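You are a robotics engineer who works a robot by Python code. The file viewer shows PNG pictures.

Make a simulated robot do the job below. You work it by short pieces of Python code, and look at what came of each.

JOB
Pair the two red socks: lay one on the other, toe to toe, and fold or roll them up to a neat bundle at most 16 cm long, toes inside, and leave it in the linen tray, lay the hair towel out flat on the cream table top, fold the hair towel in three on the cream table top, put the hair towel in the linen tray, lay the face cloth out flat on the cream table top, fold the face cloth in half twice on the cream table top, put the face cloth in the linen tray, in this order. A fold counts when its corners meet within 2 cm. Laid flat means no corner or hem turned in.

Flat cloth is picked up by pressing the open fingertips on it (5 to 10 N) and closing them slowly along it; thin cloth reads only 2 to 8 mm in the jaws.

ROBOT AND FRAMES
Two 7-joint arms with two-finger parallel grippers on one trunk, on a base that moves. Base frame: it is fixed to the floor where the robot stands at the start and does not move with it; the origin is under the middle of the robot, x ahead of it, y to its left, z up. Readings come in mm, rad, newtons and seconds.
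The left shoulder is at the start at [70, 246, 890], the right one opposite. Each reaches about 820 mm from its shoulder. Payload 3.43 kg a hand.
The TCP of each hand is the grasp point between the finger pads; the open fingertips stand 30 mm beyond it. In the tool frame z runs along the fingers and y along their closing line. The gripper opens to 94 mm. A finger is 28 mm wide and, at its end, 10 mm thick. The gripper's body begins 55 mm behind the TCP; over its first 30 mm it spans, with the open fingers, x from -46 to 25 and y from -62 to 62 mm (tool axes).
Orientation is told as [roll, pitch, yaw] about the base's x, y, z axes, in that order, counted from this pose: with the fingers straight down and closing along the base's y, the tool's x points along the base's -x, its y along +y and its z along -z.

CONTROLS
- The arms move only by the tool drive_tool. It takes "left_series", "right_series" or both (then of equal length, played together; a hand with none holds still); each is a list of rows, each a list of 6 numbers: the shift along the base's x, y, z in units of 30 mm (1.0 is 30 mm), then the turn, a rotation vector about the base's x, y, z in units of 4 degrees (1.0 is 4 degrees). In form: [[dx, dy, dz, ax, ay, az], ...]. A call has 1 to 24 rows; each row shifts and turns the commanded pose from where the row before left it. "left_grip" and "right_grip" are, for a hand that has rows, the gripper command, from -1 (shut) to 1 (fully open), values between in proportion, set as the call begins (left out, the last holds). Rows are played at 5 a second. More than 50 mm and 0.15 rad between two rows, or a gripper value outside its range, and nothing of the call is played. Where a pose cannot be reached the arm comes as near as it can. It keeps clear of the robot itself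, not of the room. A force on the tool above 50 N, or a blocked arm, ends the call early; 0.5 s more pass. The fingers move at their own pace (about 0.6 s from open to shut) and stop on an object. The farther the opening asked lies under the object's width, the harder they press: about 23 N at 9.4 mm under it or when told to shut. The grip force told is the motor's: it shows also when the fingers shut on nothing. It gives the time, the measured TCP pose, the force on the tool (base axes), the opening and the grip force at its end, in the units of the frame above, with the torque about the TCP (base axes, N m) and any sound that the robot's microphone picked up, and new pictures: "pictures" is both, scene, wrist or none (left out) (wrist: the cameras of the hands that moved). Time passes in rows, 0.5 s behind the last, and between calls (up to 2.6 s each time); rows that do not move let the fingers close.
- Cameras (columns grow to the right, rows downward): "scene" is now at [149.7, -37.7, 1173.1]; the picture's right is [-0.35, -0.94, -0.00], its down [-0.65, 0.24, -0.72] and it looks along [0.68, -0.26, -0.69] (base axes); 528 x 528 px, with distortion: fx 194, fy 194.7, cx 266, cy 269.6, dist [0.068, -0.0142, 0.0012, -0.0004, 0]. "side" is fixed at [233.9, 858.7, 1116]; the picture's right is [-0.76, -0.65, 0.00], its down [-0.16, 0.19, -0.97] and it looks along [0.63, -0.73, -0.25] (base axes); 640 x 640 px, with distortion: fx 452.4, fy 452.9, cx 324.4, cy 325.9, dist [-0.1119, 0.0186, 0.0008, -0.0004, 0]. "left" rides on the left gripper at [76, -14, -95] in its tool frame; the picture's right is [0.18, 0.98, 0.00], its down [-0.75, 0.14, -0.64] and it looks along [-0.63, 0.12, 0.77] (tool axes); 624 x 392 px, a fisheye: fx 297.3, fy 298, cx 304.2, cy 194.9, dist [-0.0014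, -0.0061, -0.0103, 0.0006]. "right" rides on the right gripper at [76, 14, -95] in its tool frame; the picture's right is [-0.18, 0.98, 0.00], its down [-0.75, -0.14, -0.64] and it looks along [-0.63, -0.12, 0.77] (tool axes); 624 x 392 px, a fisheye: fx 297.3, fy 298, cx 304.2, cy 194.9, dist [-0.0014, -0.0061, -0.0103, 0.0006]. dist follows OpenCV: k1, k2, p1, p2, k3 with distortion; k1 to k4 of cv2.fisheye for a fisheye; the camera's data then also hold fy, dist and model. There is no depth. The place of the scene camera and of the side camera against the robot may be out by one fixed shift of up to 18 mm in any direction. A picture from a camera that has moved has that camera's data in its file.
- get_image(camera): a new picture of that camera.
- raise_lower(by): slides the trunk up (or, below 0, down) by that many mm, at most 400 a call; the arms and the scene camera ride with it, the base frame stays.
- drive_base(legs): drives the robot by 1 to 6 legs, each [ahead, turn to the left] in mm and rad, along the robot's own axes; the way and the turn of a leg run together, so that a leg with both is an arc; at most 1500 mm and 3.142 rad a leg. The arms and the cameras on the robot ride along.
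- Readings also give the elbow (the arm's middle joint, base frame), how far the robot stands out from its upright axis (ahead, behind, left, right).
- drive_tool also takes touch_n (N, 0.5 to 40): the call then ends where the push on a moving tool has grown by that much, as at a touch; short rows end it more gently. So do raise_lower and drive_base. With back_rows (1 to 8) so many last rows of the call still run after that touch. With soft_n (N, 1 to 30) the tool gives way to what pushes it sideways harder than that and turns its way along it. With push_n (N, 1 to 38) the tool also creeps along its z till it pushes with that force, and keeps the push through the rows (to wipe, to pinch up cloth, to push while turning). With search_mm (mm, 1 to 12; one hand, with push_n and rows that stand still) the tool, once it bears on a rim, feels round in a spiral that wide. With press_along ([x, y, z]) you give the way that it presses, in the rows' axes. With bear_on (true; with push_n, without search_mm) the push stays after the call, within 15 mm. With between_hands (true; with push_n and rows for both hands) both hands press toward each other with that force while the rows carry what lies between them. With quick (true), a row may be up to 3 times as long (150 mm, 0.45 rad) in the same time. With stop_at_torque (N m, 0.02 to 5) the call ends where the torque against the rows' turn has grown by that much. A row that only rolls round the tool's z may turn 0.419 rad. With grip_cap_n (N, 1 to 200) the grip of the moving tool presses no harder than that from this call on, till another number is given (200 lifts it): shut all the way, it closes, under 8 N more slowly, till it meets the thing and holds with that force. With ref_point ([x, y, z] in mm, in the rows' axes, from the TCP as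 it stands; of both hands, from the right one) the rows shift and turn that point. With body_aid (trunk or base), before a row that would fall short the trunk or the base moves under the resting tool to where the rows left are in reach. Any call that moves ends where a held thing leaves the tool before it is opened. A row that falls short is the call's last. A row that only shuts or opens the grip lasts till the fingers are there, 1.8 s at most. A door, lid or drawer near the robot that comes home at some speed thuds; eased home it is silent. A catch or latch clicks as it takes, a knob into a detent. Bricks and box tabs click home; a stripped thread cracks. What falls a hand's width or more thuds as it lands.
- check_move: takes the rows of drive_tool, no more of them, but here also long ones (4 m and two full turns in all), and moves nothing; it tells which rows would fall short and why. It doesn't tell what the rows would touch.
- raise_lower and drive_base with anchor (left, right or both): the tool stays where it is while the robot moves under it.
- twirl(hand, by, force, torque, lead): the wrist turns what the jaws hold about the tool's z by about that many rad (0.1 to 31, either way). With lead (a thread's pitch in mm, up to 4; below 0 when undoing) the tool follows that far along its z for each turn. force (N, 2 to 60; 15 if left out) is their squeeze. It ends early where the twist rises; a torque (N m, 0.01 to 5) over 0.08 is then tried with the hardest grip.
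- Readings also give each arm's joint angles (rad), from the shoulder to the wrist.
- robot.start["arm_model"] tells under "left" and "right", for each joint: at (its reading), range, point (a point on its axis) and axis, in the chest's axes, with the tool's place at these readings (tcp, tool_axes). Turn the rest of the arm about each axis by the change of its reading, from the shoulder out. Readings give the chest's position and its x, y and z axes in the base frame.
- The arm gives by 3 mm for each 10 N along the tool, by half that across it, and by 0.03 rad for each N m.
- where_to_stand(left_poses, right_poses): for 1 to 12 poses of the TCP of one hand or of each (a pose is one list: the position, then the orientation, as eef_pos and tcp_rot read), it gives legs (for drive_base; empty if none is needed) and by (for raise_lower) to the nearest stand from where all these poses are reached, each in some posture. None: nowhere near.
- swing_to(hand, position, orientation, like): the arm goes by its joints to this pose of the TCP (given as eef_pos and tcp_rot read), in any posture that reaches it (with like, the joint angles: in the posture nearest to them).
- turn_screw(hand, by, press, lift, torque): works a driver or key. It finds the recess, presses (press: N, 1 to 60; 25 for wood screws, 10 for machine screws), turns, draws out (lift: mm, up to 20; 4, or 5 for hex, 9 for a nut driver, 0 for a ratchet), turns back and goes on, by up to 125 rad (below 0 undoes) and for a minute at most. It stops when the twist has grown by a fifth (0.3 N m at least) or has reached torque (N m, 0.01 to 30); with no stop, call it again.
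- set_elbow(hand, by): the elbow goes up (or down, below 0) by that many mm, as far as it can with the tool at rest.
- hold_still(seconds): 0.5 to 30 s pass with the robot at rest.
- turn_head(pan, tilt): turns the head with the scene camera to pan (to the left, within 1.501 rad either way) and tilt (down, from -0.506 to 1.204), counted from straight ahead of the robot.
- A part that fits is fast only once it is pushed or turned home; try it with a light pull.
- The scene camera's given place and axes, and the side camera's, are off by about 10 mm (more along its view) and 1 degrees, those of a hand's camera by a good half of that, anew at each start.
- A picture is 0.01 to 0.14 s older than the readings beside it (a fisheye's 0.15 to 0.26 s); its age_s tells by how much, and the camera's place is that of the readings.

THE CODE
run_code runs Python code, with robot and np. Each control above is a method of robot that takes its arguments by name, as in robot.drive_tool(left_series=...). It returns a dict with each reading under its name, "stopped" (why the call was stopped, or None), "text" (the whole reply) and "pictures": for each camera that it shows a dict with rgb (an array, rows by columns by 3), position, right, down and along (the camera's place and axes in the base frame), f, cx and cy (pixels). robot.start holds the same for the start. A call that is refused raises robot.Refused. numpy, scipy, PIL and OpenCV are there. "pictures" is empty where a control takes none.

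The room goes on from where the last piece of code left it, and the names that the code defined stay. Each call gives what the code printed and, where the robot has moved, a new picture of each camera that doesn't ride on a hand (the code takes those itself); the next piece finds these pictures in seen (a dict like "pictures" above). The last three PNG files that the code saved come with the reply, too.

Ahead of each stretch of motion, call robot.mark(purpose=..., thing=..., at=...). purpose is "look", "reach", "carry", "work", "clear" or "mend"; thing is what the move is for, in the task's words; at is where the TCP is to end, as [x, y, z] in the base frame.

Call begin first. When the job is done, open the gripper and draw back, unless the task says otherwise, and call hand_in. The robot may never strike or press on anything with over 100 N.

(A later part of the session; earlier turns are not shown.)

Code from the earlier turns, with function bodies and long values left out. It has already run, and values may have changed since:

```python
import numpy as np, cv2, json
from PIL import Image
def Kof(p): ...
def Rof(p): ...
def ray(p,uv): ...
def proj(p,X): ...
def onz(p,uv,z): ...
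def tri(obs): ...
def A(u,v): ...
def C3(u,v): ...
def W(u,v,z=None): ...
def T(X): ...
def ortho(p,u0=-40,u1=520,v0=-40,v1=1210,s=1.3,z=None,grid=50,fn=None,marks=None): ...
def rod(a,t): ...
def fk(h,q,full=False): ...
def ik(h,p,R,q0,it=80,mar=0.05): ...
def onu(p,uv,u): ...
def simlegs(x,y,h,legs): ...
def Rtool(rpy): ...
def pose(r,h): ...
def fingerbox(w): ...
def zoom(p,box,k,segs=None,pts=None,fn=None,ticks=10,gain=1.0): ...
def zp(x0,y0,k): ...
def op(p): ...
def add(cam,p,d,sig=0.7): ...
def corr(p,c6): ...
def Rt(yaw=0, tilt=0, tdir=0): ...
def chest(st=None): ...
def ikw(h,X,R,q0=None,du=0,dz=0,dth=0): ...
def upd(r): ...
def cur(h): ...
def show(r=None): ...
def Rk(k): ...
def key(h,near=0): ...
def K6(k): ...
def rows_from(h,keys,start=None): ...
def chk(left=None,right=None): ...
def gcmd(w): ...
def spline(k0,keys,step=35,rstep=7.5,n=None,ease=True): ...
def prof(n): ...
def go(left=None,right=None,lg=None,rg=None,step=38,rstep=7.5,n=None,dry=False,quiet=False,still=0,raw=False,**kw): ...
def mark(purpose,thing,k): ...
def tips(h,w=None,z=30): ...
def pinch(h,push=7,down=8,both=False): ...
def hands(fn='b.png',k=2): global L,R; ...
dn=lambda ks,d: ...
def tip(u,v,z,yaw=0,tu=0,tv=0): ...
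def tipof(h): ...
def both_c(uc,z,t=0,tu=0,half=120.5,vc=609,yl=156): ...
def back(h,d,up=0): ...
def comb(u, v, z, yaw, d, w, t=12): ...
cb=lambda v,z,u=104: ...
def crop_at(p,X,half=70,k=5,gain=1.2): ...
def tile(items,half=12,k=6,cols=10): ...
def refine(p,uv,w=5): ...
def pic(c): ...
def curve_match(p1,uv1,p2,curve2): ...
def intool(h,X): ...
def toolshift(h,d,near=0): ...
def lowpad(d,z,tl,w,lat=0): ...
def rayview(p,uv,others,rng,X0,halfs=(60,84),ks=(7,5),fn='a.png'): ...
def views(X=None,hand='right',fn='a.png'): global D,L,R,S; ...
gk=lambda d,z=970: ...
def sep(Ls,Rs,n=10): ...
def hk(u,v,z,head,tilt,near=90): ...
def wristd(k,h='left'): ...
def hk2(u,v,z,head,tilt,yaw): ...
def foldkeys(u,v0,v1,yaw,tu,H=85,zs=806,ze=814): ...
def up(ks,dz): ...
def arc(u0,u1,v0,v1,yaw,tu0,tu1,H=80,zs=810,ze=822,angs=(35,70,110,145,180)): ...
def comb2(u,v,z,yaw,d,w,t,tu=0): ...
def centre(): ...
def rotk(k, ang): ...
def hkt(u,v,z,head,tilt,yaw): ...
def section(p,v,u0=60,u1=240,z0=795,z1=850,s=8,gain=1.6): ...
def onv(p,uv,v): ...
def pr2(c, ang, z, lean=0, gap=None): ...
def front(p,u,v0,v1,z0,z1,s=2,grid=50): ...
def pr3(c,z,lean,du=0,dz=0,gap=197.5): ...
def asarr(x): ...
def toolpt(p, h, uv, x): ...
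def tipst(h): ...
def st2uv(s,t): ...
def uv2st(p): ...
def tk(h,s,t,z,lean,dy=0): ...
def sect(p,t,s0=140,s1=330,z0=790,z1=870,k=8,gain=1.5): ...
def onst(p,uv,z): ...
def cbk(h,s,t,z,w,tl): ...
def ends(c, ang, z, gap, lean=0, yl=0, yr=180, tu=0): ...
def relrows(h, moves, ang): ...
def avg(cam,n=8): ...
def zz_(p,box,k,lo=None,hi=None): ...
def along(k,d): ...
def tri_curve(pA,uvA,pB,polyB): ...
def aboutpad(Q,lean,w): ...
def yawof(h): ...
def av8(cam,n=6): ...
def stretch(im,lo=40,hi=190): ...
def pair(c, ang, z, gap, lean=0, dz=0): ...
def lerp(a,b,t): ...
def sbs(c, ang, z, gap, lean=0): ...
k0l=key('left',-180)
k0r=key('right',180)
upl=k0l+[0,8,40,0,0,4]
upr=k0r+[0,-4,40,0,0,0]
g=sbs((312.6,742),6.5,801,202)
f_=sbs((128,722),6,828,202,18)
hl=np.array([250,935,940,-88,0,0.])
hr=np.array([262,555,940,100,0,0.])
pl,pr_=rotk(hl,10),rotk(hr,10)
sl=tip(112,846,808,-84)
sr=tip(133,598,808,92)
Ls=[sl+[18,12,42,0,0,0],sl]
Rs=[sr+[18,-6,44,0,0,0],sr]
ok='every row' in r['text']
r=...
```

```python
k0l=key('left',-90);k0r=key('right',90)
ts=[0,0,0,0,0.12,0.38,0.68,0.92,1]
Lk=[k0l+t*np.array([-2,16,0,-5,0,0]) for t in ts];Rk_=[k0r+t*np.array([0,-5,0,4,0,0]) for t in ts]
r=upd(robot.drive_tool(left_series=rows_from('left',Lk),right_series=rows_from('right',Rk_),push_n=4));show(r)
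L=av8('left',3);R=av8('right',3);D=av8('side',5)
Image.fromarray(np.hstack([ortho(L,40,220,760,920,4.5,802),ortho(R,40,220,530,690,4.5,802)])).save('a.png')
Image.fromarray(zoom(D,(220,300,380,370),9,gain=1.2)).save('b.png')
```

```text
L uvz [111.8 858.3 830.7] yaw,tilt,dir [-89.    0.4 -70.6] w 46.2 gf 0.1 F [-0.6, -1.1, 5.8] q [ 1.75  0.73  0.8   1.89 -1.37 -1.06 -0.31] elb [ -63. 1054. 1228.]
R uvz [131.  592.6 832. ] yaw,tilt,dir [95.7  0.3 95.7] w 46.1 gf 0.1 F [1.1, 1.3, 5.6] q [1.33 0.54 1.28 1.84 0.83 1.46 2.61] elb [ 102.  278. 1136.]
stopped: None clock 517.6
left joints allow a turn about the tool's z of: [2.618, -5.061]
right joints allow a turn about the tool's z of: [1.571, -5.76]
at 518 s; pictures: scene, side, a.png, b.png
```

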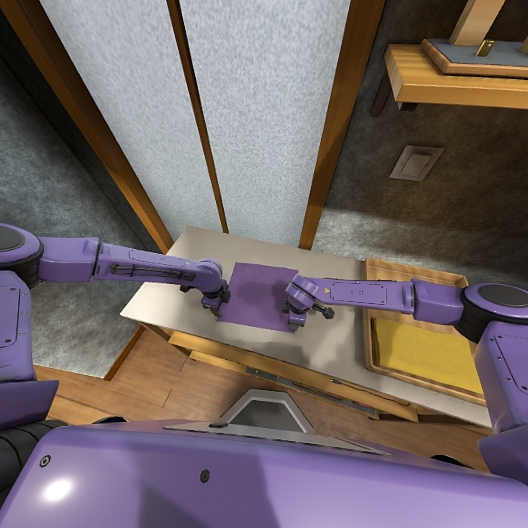

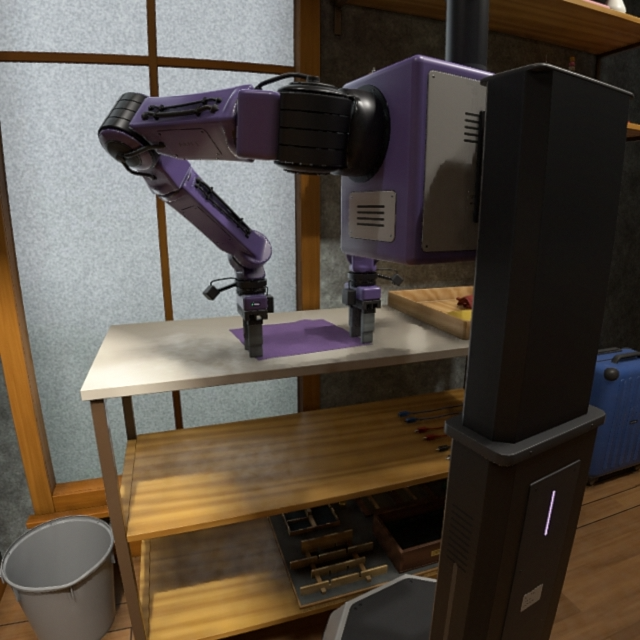

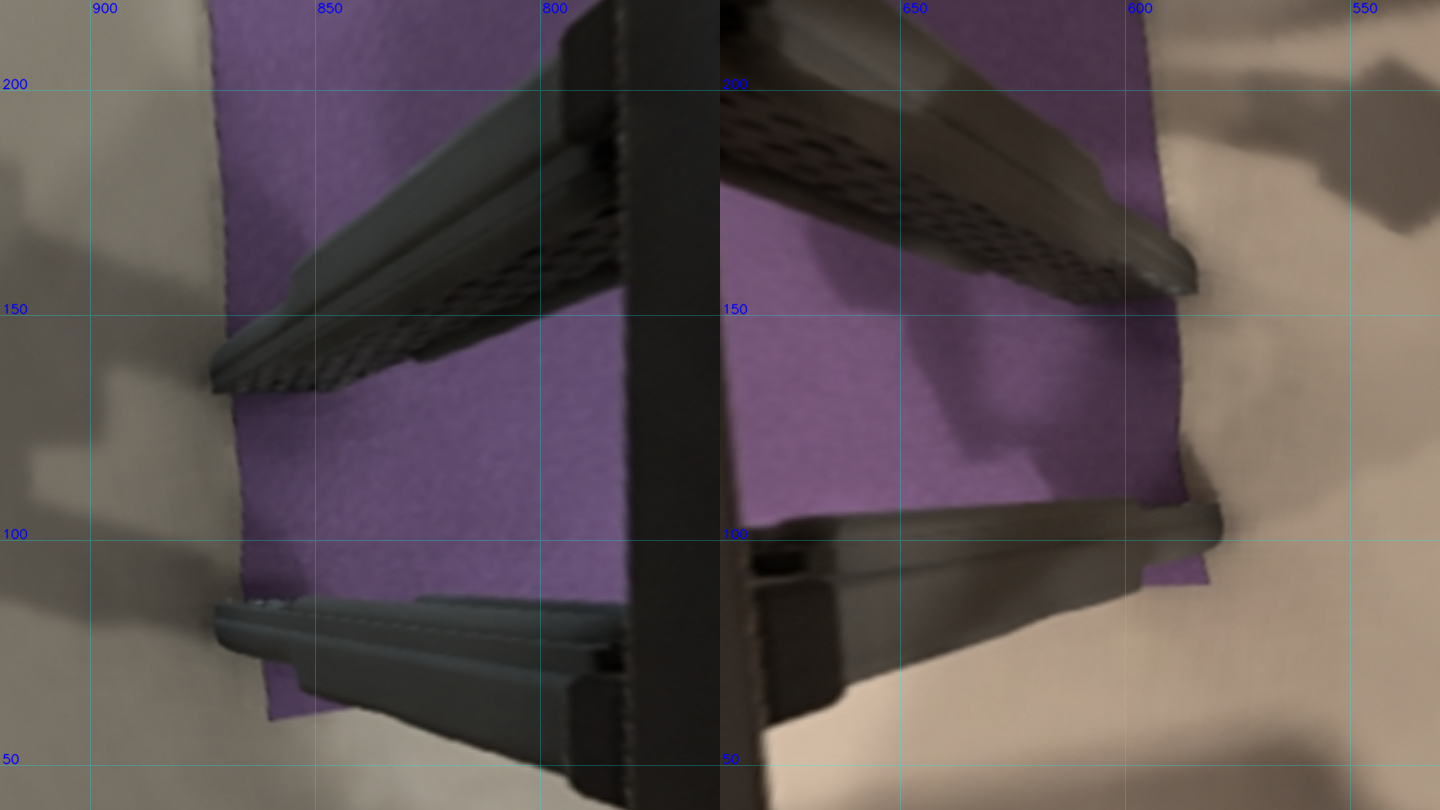

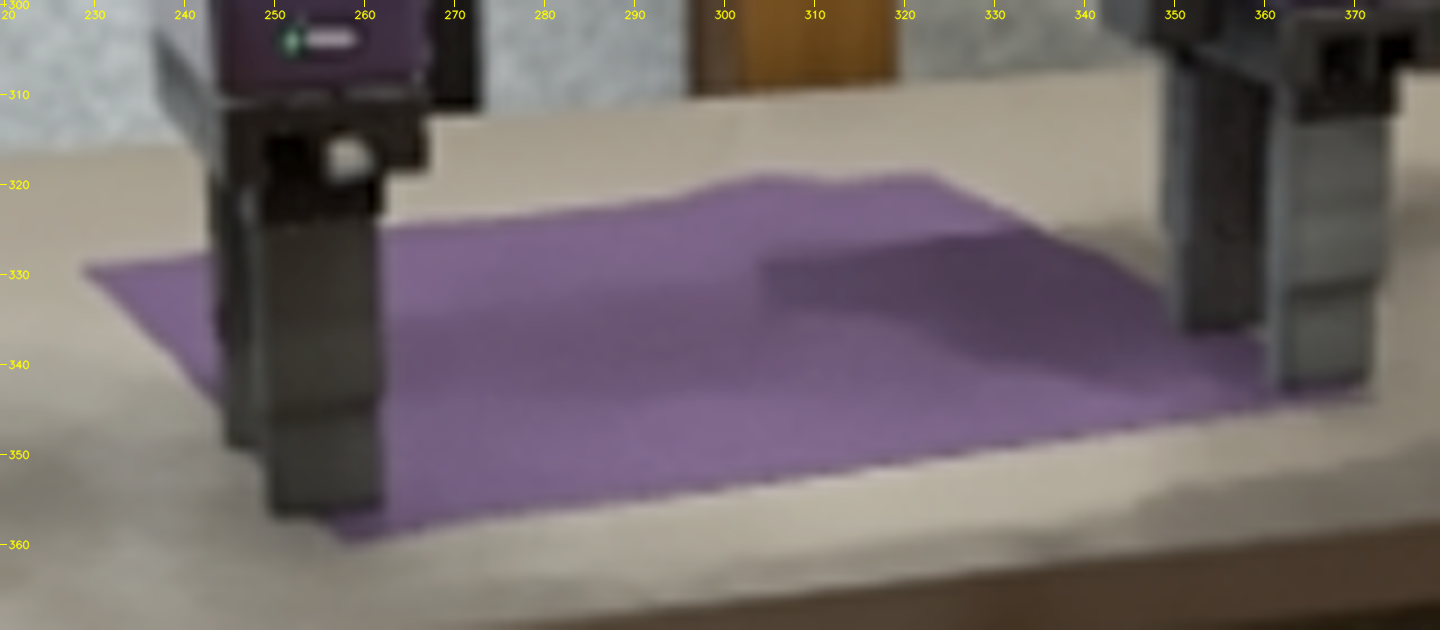

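```python
k0l=key('left',-90);k0r=key('right',90)
g=sbs((309.7,744.7),7.3,868,209)
Ls=[k0l+[3,0,25,0,0,0],(k0l+g[0])/2+[0,0,42,0,0,0],g[0]];Rs=[k0r+[3,0,25,0,0,0],(k0r+g[1])/2+[0,0,42,0,0,0],g[1]]
r=go(left=Ls,right=Rs,dry=True);ok='every row' in r['text']
if ok:
    mark('reach','face cloth',g[0]-[0,0,67,0,0,0])
    r=go(left=Ls,right=Rs,step=34)
    upd(robot.hold_still(seconds=1.0))
    S=av8('scene',10);D=av8('side',10);L=av8('left',4);R=av8('right',4)
    Image.fromarray(stretch(ortho(S,30,390,560,910,3,802),30,200)).save('a.png')
    Image.fromarray(zoom(D,(220,300,380,370),9,gain=1.2)).save('b.png')
    mk=[(k_[0]+du*0.992-dv*0.127,k_[1]+dv*0.992+du*0.127) for k_ in g for du in(-23,23) for dv in (-14,14)]
    Image.fromarray(np.hstack([ortho(L,40,380,740,920,4,802,marks=mk),ortho(R,40,380,560,740,4,802,marks=mk)])).save('c.png')
```

```text
8 rows: every row is in reach
L uvz [296.2 849.5 897.7] yaw,tilt,dir [-82.5   0.4 116. ] w 46.2 gf 0.1 F [-0.2, -0.6, -0.5] q [ 1.66  0.32  0.98  1.07 -0.82 -1.35 -0.6 ] elb [   6.  959. 1218.]
R uvz [323.6 641.8 895.7] yaw,tilt,dir [ 97.4   0.3 -82.6] w 45.9 gf 0.0 F [0.0, -0.6, -0.3] q [1.45 0.16 1.38 0.94 1.13 1.59 1.94] elb [ 116.  388. 1167.]
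stopped: None clock 520.1
left joints allow a turn about the tool's z of: [2.443, -4.363]
right joints allow a turn about the tool's z of: [1.047, -4.887]
at 521 s; pictures: scene, side, a.png, b.png, c.png
```

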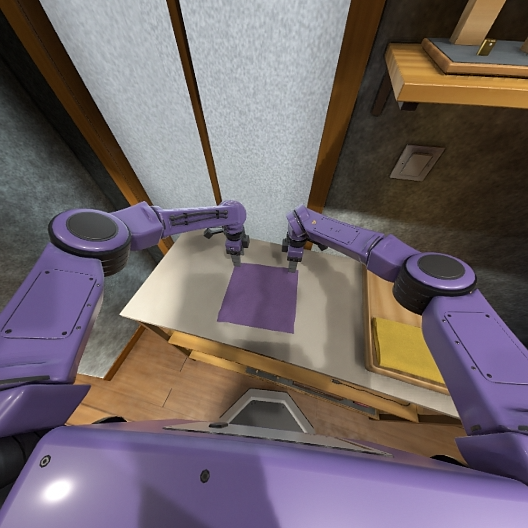

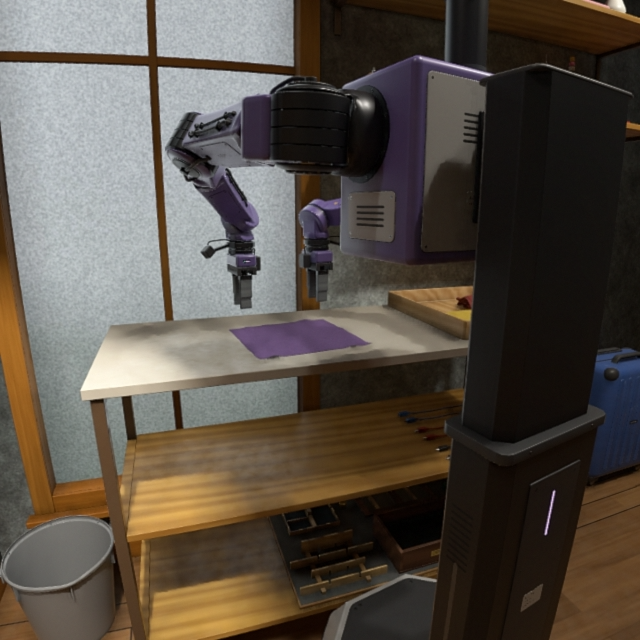

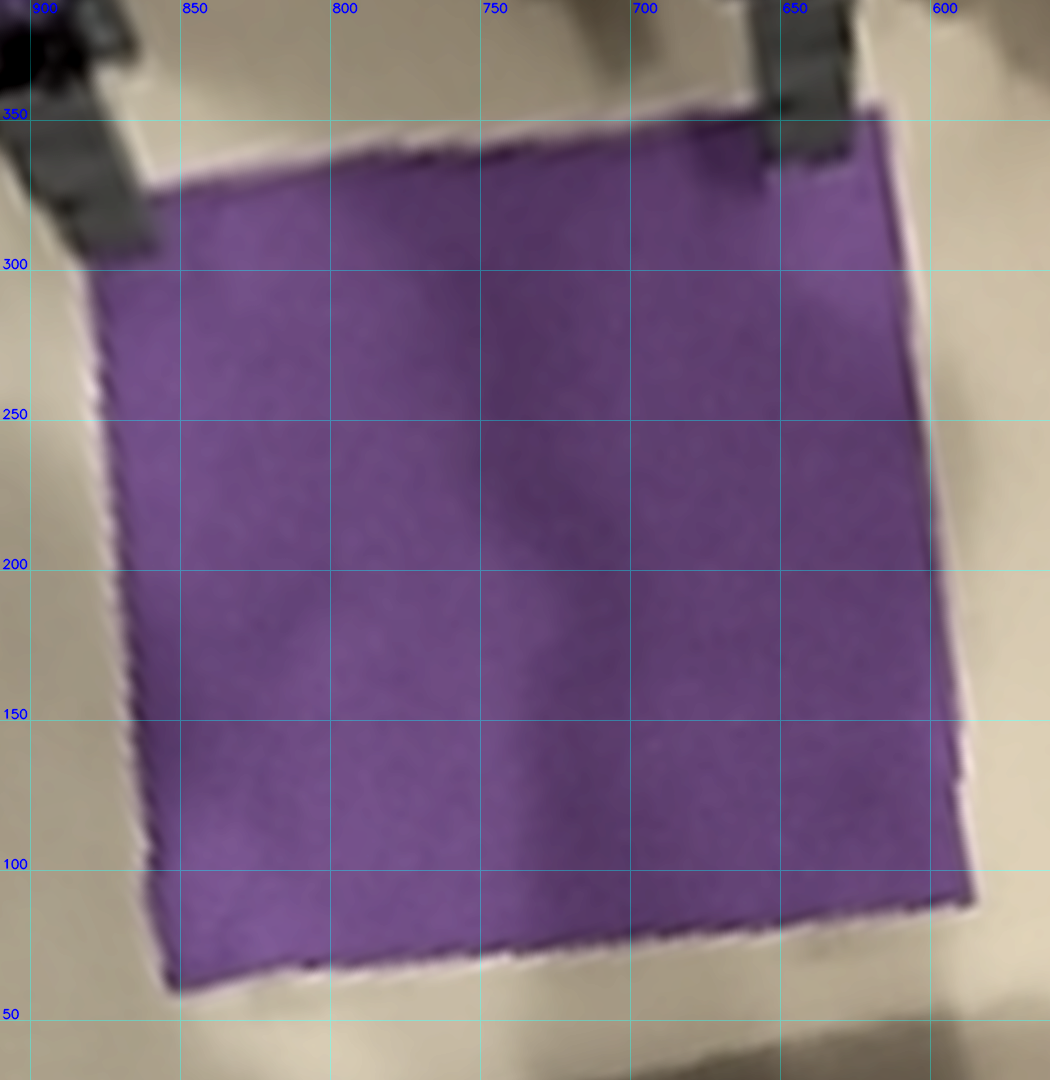

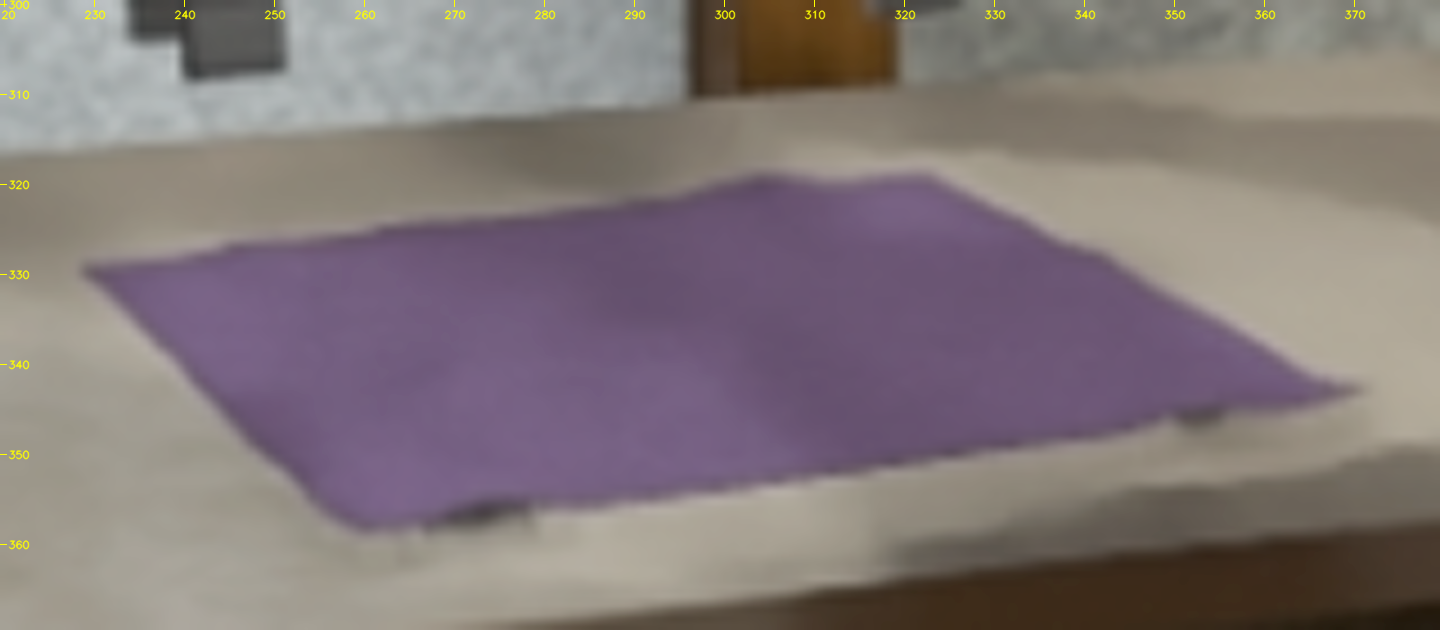

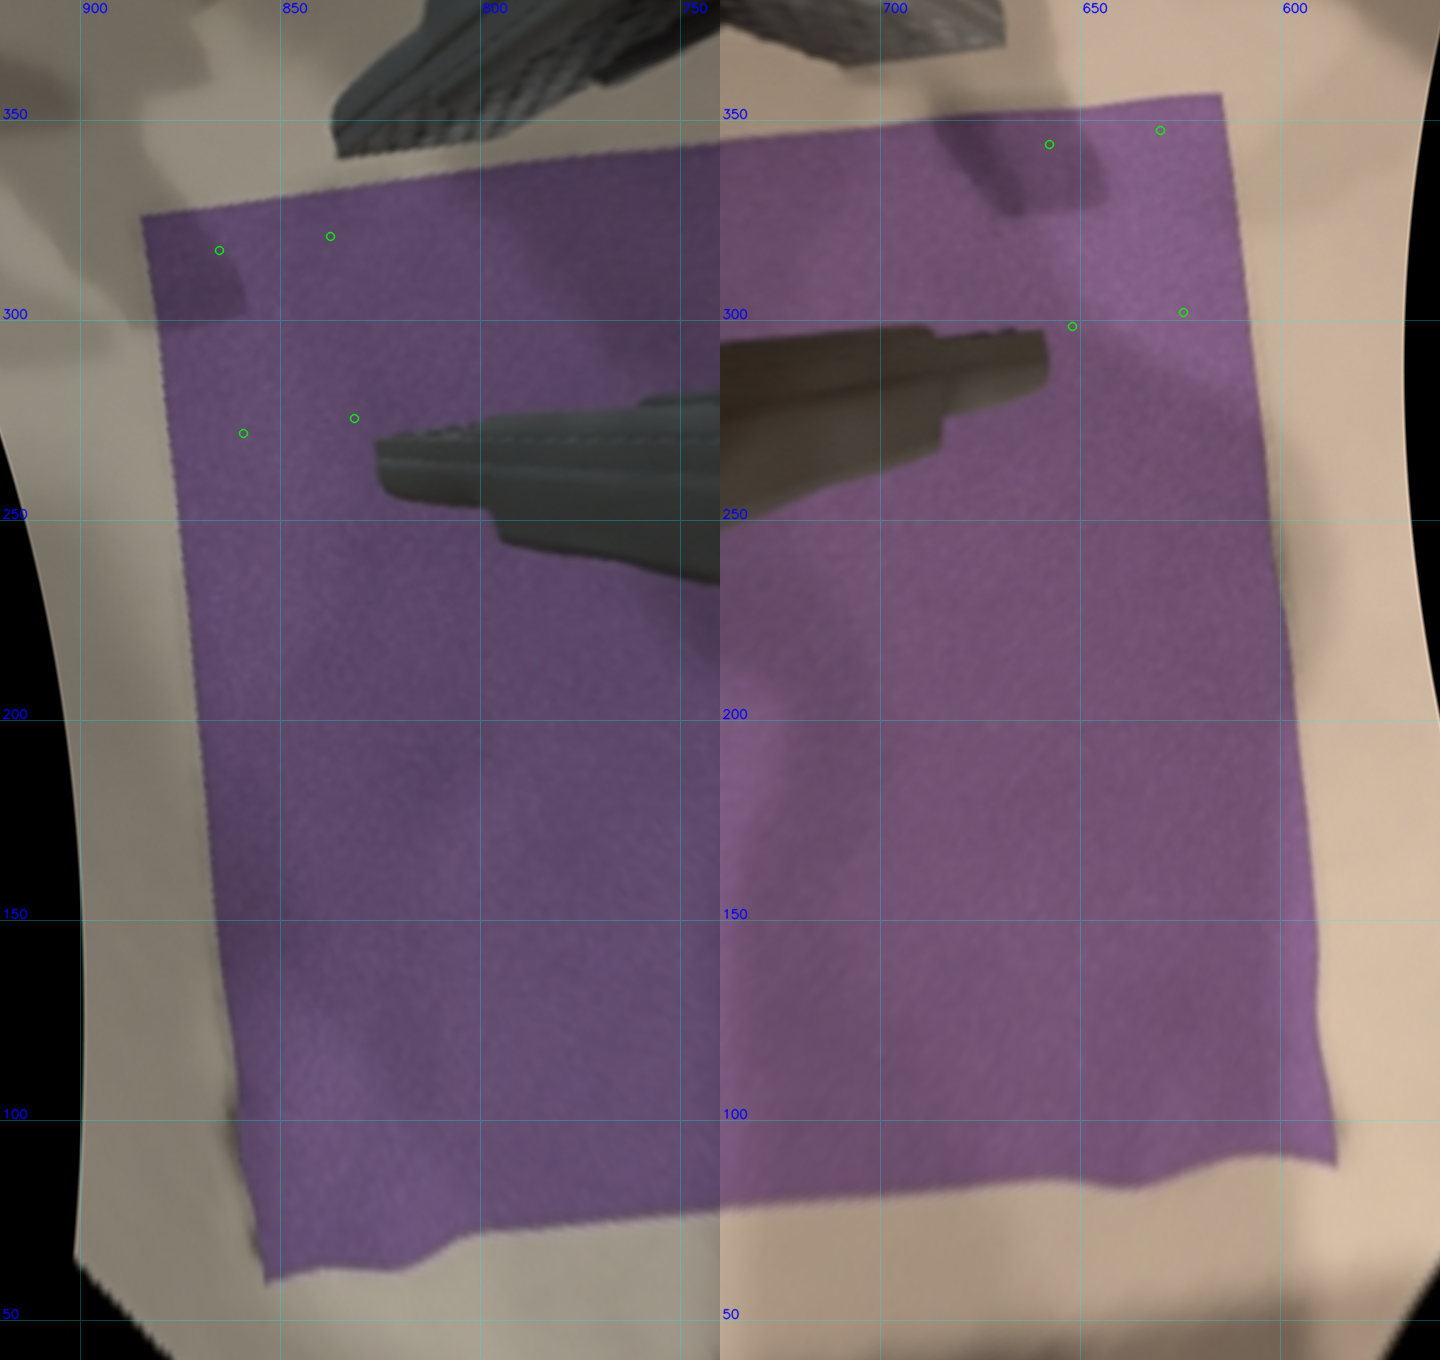

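```python
CLO=np.array([73.5,720.]);CLA=6.3
fs=np.array([np.cos(np.radians(CLA)),np.sin(np.radians(CLA))]);ft=np.array([-fs[1],fs[0]])
def st(s,t=0): return CLO+s*fs+t*ft
def duo(c,ang,z,gap,lean=0,splay=0):
    # side by side facing ang, cameras outward; lean: fingers toward the facing way; splay: wrists apart
    a_=np.radians(ang);f_=np.array([np.cos(a_),np.sin(a_)]);s_=np.array([-f_[1],f_[0]]);c=np.array(c,float)
    return tip(*(c+s_*gap/2),z,ang-90,*(lean*f_-splay*s_)),tip(*(c-s_*gap/2),z,ang+90,*(lean*f_+splay*s_))
def test(seq):
    r=robot.check_move(left_series=rows_from('left',[a for a,b in seq]),right_series=rows_from('right',[b for a,b in seq]));return r['text'][:420]
f1=[duo(st(135),CLA,801,204),duo(st(190),CLA,935,204),duo(st(265),CLA,930,204,5),duo(st(85),CLA,816,204,32)]
print(test(f1))
for sp,gp in ((0,100),(4,100),(8,100),(12,96)):
    f2=[duo((215,736),50,880,190,0,sp),duo((215,736),96.3,880,gp+20,0,sp),duo((215,736),96.3,801,gp,0,sp),duo((250,700),50,940,gp,0,sp),duo((320,660),6,930,gp,0,sp),duo((170,640),6,820,gp,30,sp)]
    print(sp,gp,test(f2))
```

```text
every row is in reach
0 100 left hand would fall short: row 4 (row 4: the arm would meet the other arm; short by 134.0 mm and 0.75 rad; another posture of the arm reaches the last pose; with body_aid the robot looks for a place from which the rows are in reach)
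right hand would fall short: row 4 (row 4: the arm would meet the other arm; short by 151.0 mm and 0.768 rad; another posture of the arm reaches the last pose; with body_aid the robot lo
4 100 every row is in reach
8 100 right hand would fall short: row 3 (row 3: the arm is stretched; short by 50.0 mm and 0.0 rad; another posture of the arm reaches the last pose; with body_aid the robot looks for a place from which the rows are in reach)
12 96 right hand would fall short: row 2, 3, 4 (row 2: the arm is stretched; short by 12.0 mm and 0.122 rad; another posture of the arm reaches the last pose; with body_aid the robot looks for a place from which the rows are in reach)
at 521 s; pictures: scene, side
```

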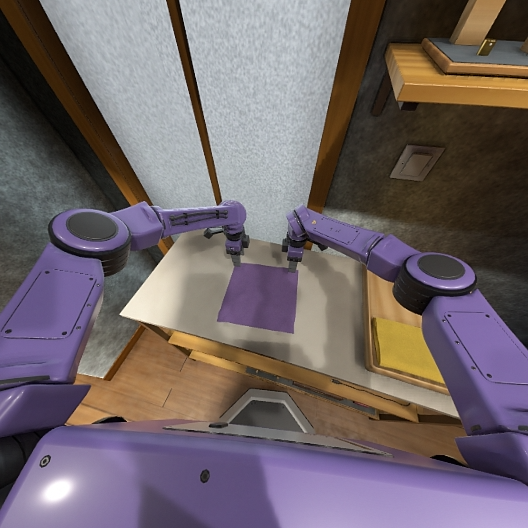

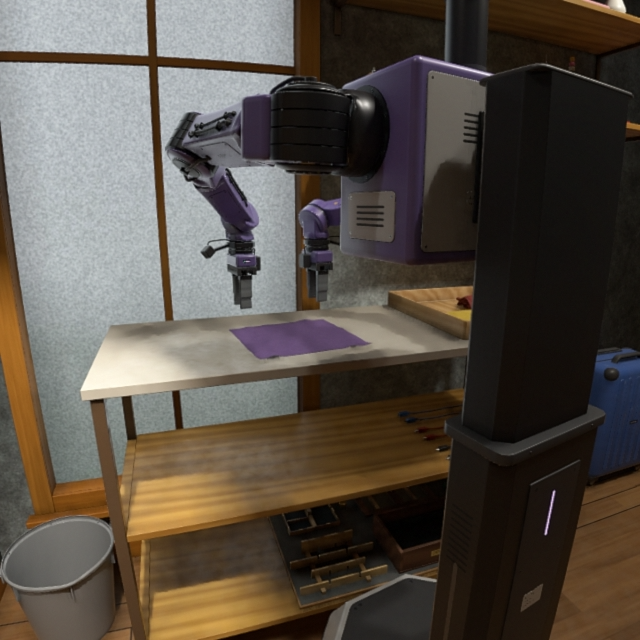

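```python
G1=218
p0=duo(st(135.3),CLA,809,G1);pm=duo(st(160),CLA,845,G1-2)
r=go(left=[pm[0],p0[0]],right=[pm[1],p0[1]],dry=True,step=26);ok='every row' in r['text']
def cs(uv): d=np.array(uv[:2])-CLO;return np.array([d@fs,d@ft])
if ok:
    mark('reach','face cloth',p0[0]-[0,0,8,0,0,0])
    r=go(left=[pm[0],p0[0]],right=[pm[1],p0[1]],step=26)
    print(cs(key('left')),cs(key('right')))
    L=av8('left',4);R=av8('right',4)
    Image.fromarray(np.hstack([ortho(L,40,380,740,920,4,802),ortho(R,40,380,560,740,4,802)])).save('c.png')
```

```text
6 rows: every row is in reach
L uvz [195.1 841.9 838.2] yaw,tilt,dir [-83.5   0.3  96.5] w 46.2 gf 0.1 F [0.3, -0.2, 0.1] q [ 1.7   0.51  0.86  1.55 -1.12 -1.09 -0.39] elb [ -20. 1006. 1227.]
R uvz [219.3 625.6 838.8] yaw,tilt,dir [  96.4    0.2 -173.6] w 45.9 gf 0.1 F [0.5, -0.1, -0.8] q [1.36 0.37 1.33 1.45 0.98 1.47 2.35] elb [ 111.  332. 1144.]
stopped: None clock 522.8
left joints allow a turn about the tool's z of: [2.618, -4.538]
right joints allow a turn about the tool's z of: [1.571, -5.411]
[134.23873564 107.83624353] [ 134.59316557 -109.79379662]
at 523 s; pictures: scene, side, c.png
```

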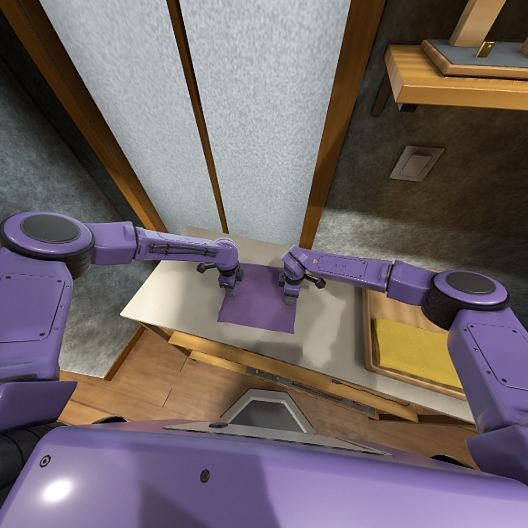

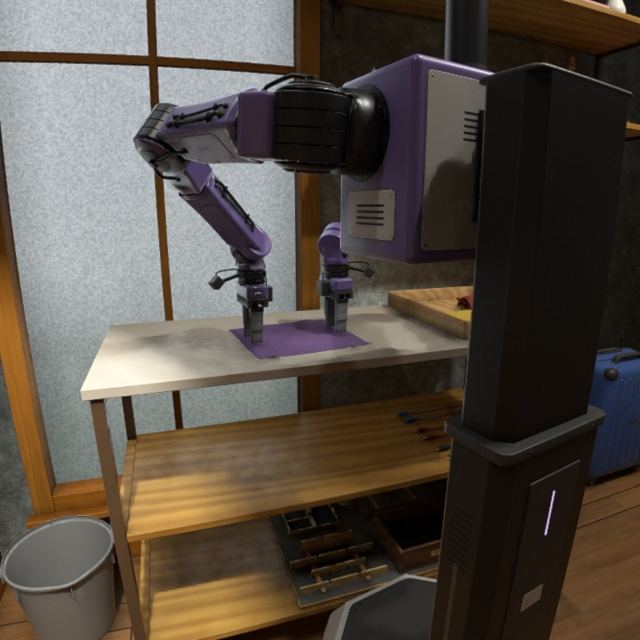

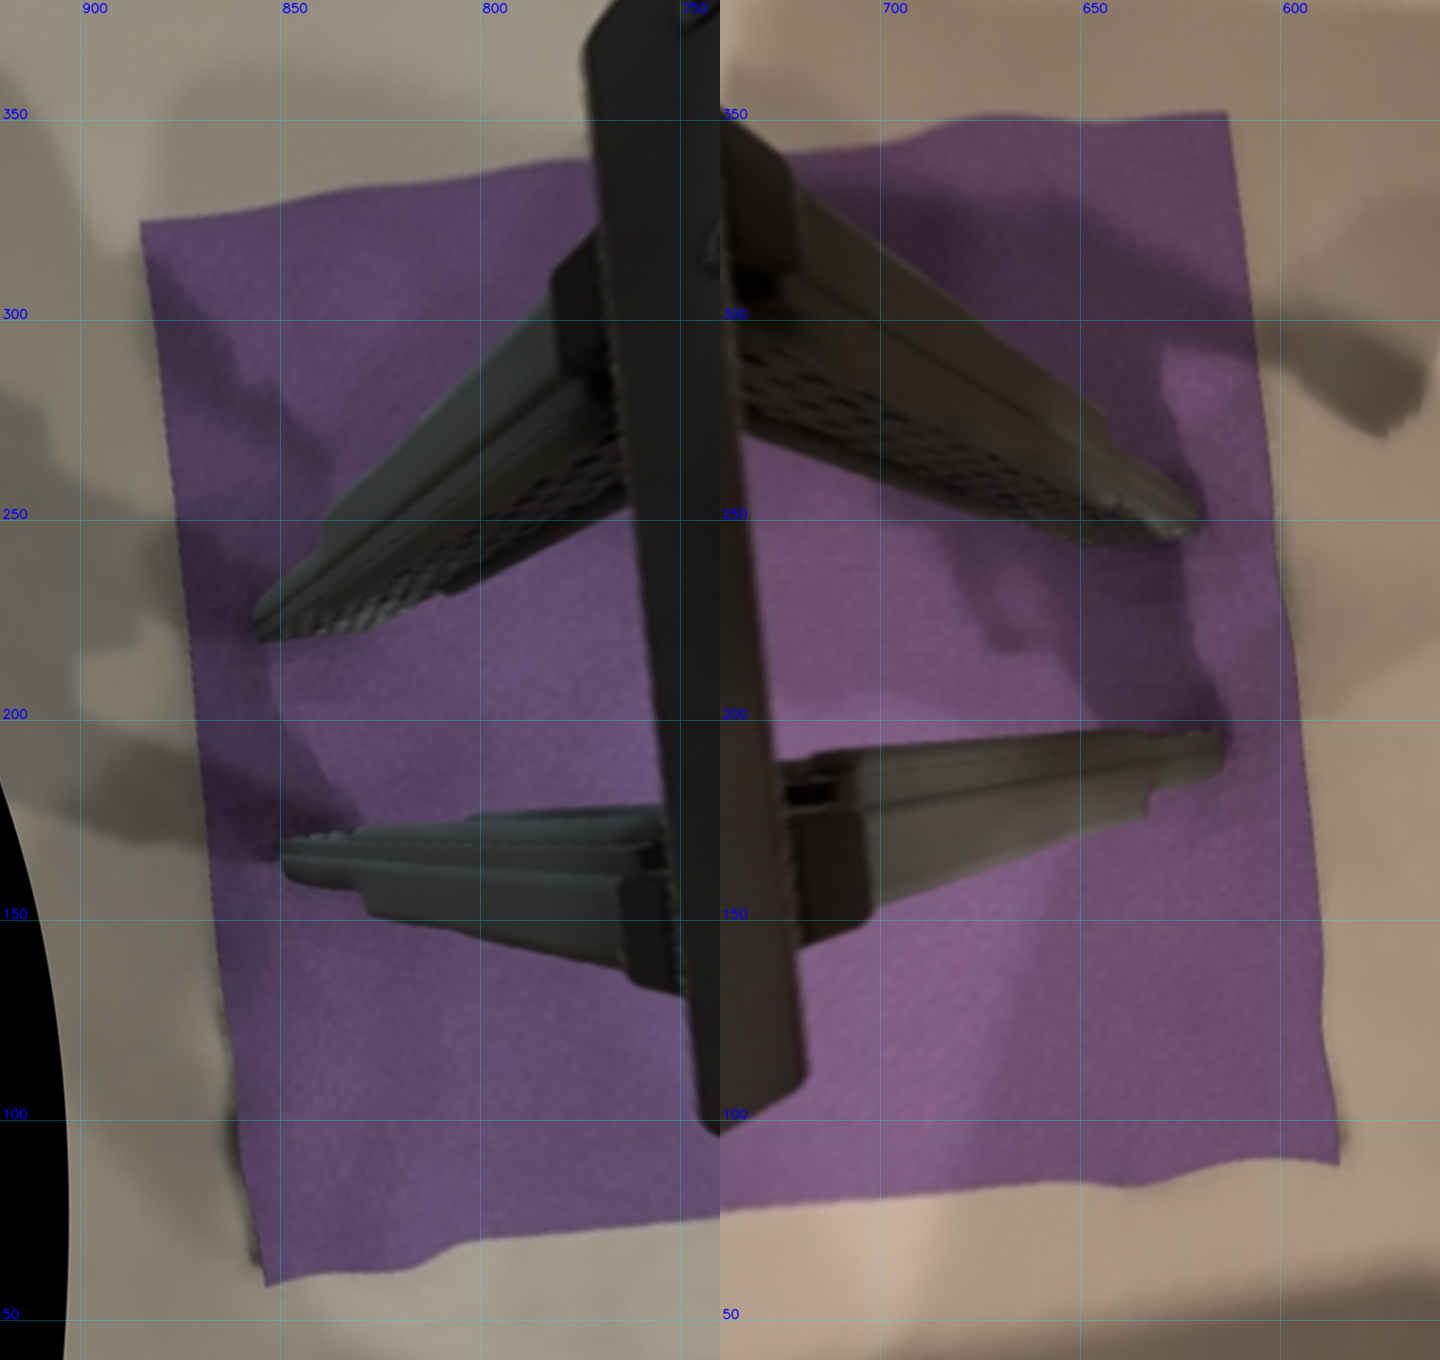

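```python
r=pinch(None,7,5,both=True)
L=av8('left',4);R=av8('right',4)
Image.fromarray(np.hstack([ortho(L,40,380,740,920,4,802),ortho(R,40,380,560,740,4,802)])).save('c.png')
```

```text
touch [array([195.7, 842.9, 830.5]), array([220. , 625.2, 829.8])] [[0.2, 0.0, 0.0], [-0.4, -0.3, 0.9]] True
L uvz [195.7 842.3 831.5] yaw,tilt,dir [-83.7   0.2  51.3] w 1.7 gf 22.7 F [-1.4, 1.1, 5.4] q [ 1.67  0.51  0.87  1.53 -1.14 -1.09 -0.4 ] elb [ -19. 1008. 1216.]
R uvz [220.2 625.9 831.4] yaw,tilt,dir [  96.3    0.2 -173.7] w 2.0 gf 23.2 F [-2.5, -0.7, 8.2] q [1.34 0.36 1.33 1.42 0.98 1.45 2.35] elb [ 110.  334. 1139.]
stopped: None clock 527.4
left joints allow a turn about the tool's z of: [2.618, -4.538]
right joints allow a turn about the tool's z of: [1.571, -5.411]
at 527 s; pictures: scene, side, c.png
```

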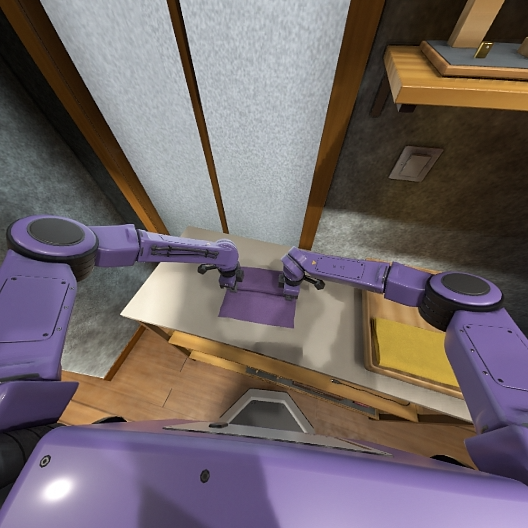

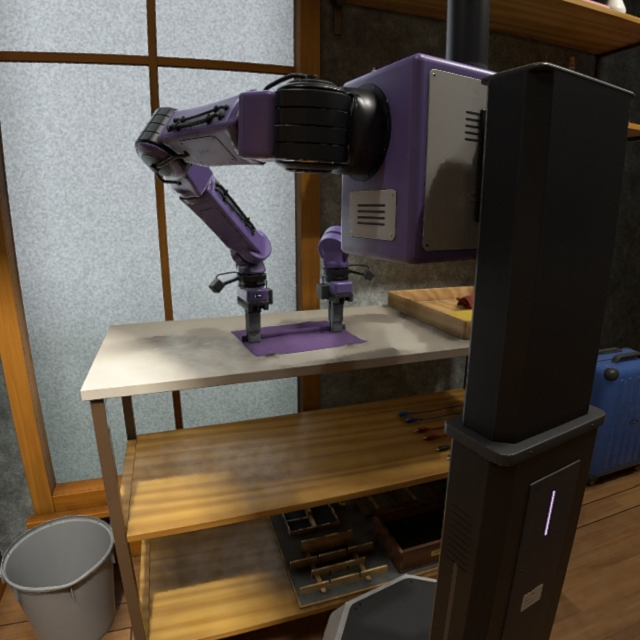

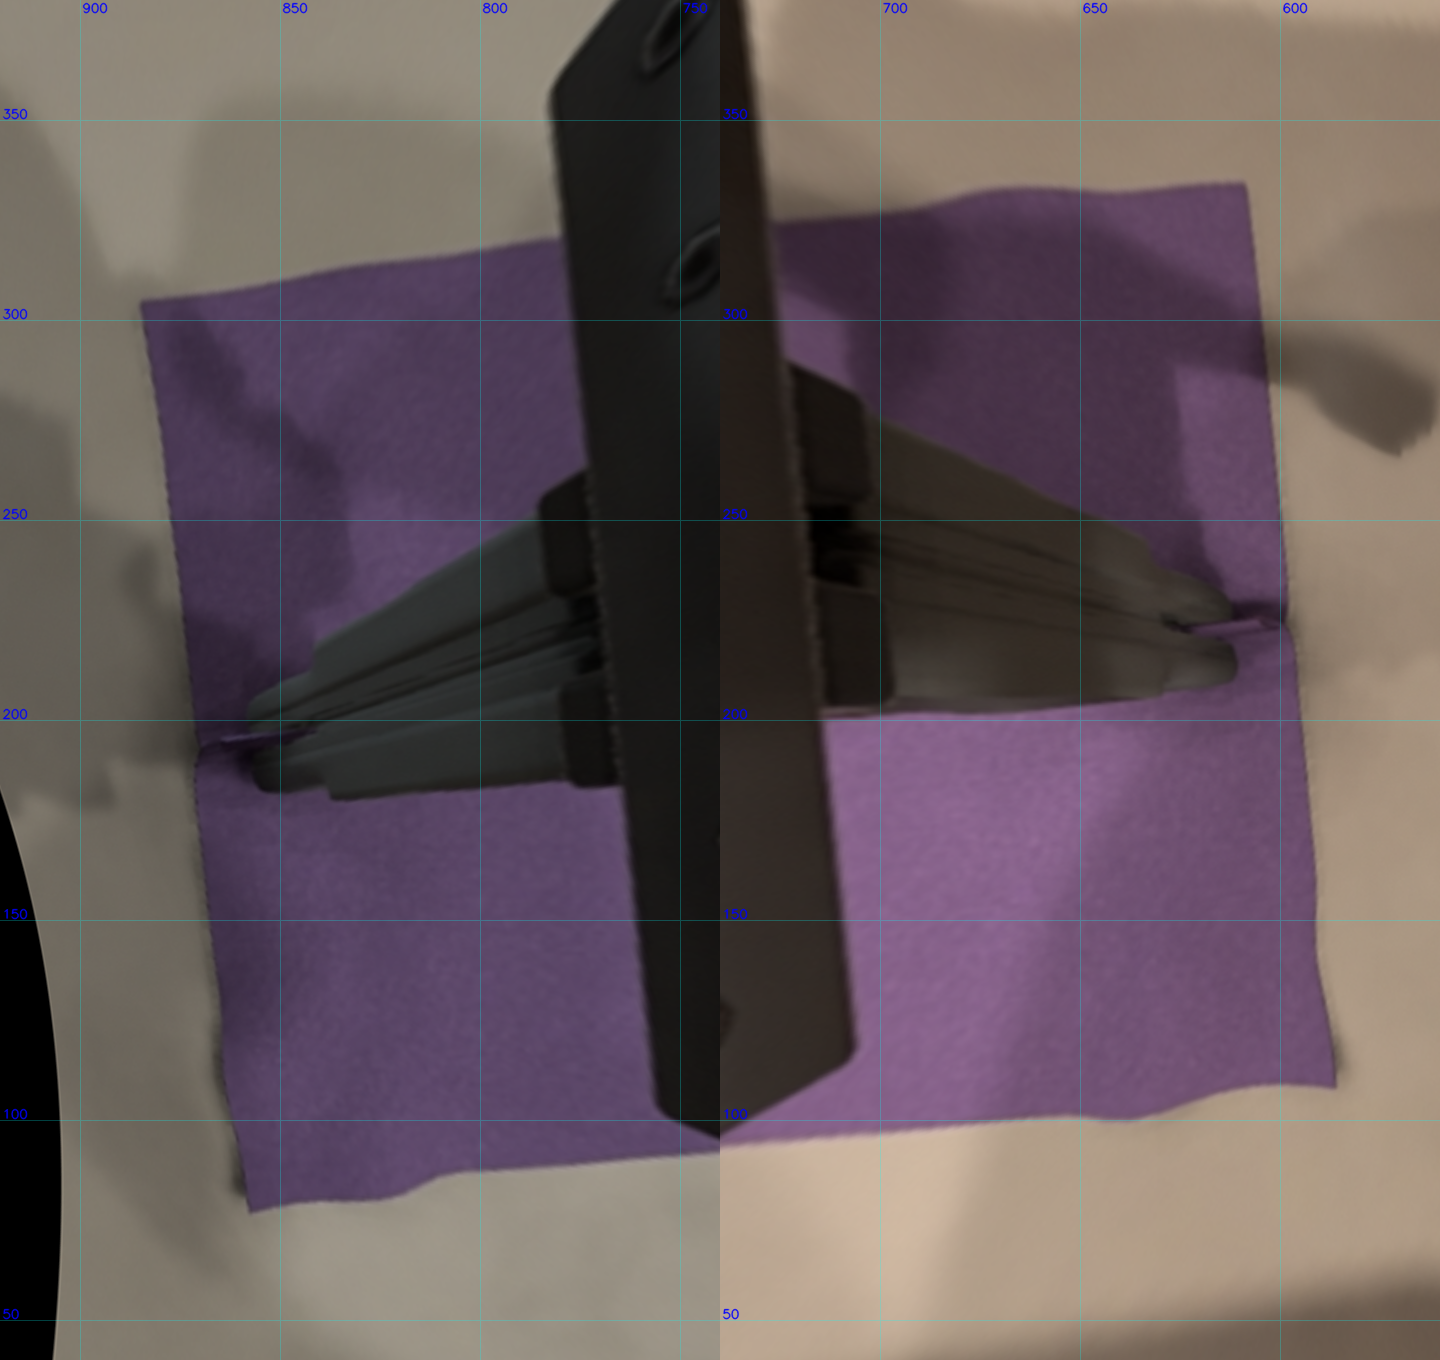

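```python
A2=-6.;f2_=np.array([np.cos(np.radians(A2)),np.sin(np.radians(A2))]);C2=np.array([215.,690.])
G1=218.5
up=[duo(st(135),CLA,840,G1),duo(st(140),CLA-1,895,G1),duo((255,715),1,935,G1,3),duo(C2+128*f2_,A2,930,G1,8)]
sw=[duo(C2+100*f2_,A2,910,G1,8),duo(C2+50*f2_,A2,880,G1,13),duo(C2+0*f2_,A2,848,G1,24),duo(C2-49*f2_,A2,818,G1,35)]
print(test(up+sw))
r=go(left=[a for a,b in up],right=[b for a,b in up],dry=True,step=22);ok='every row' in r['text']
if ok:
    mark('work','face cloth',sw[-1][0])
    r=go(left=[a for a,b in up],right=[b for a,b in up],step=22,lg=0,rg=0,grip_cap_n=200)
    views(W(340,680,870),'left');hands('c.png')
```

```text
every row is in reach
15 rows: every row is in reach
L uvz [348.9 787.2 956. ] yaw,tilt,dir [-96.1   7.9  -7.8] w 1.7 gf 23.5 F [0.4, 0.8, -0.9] q [ 1.68  0.16  1.09  0.9  -0.85 -1.37 -0.8 ] elb [  21.  915. 1226.]
R uvz [326.7 568.2 955.5] yaw,tilt,dir [84.3  8.2 -4.1] w 2.0 gf 23.4 F [-0.3, 0.8, -0.9] q [1.57 0.49 1.38 1.38 1.01 1.58 2.3 ] elb [ 116.  297. 1204.]
stopped: None clock 531.0
left joints allow a turn about the tool's z of: [2.269, -4.189]
right joints allow a turn about the tool's z of: [1.396, -5.236]
at 532 s; pictures: scene, side, b.png, a.png, c.png
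```

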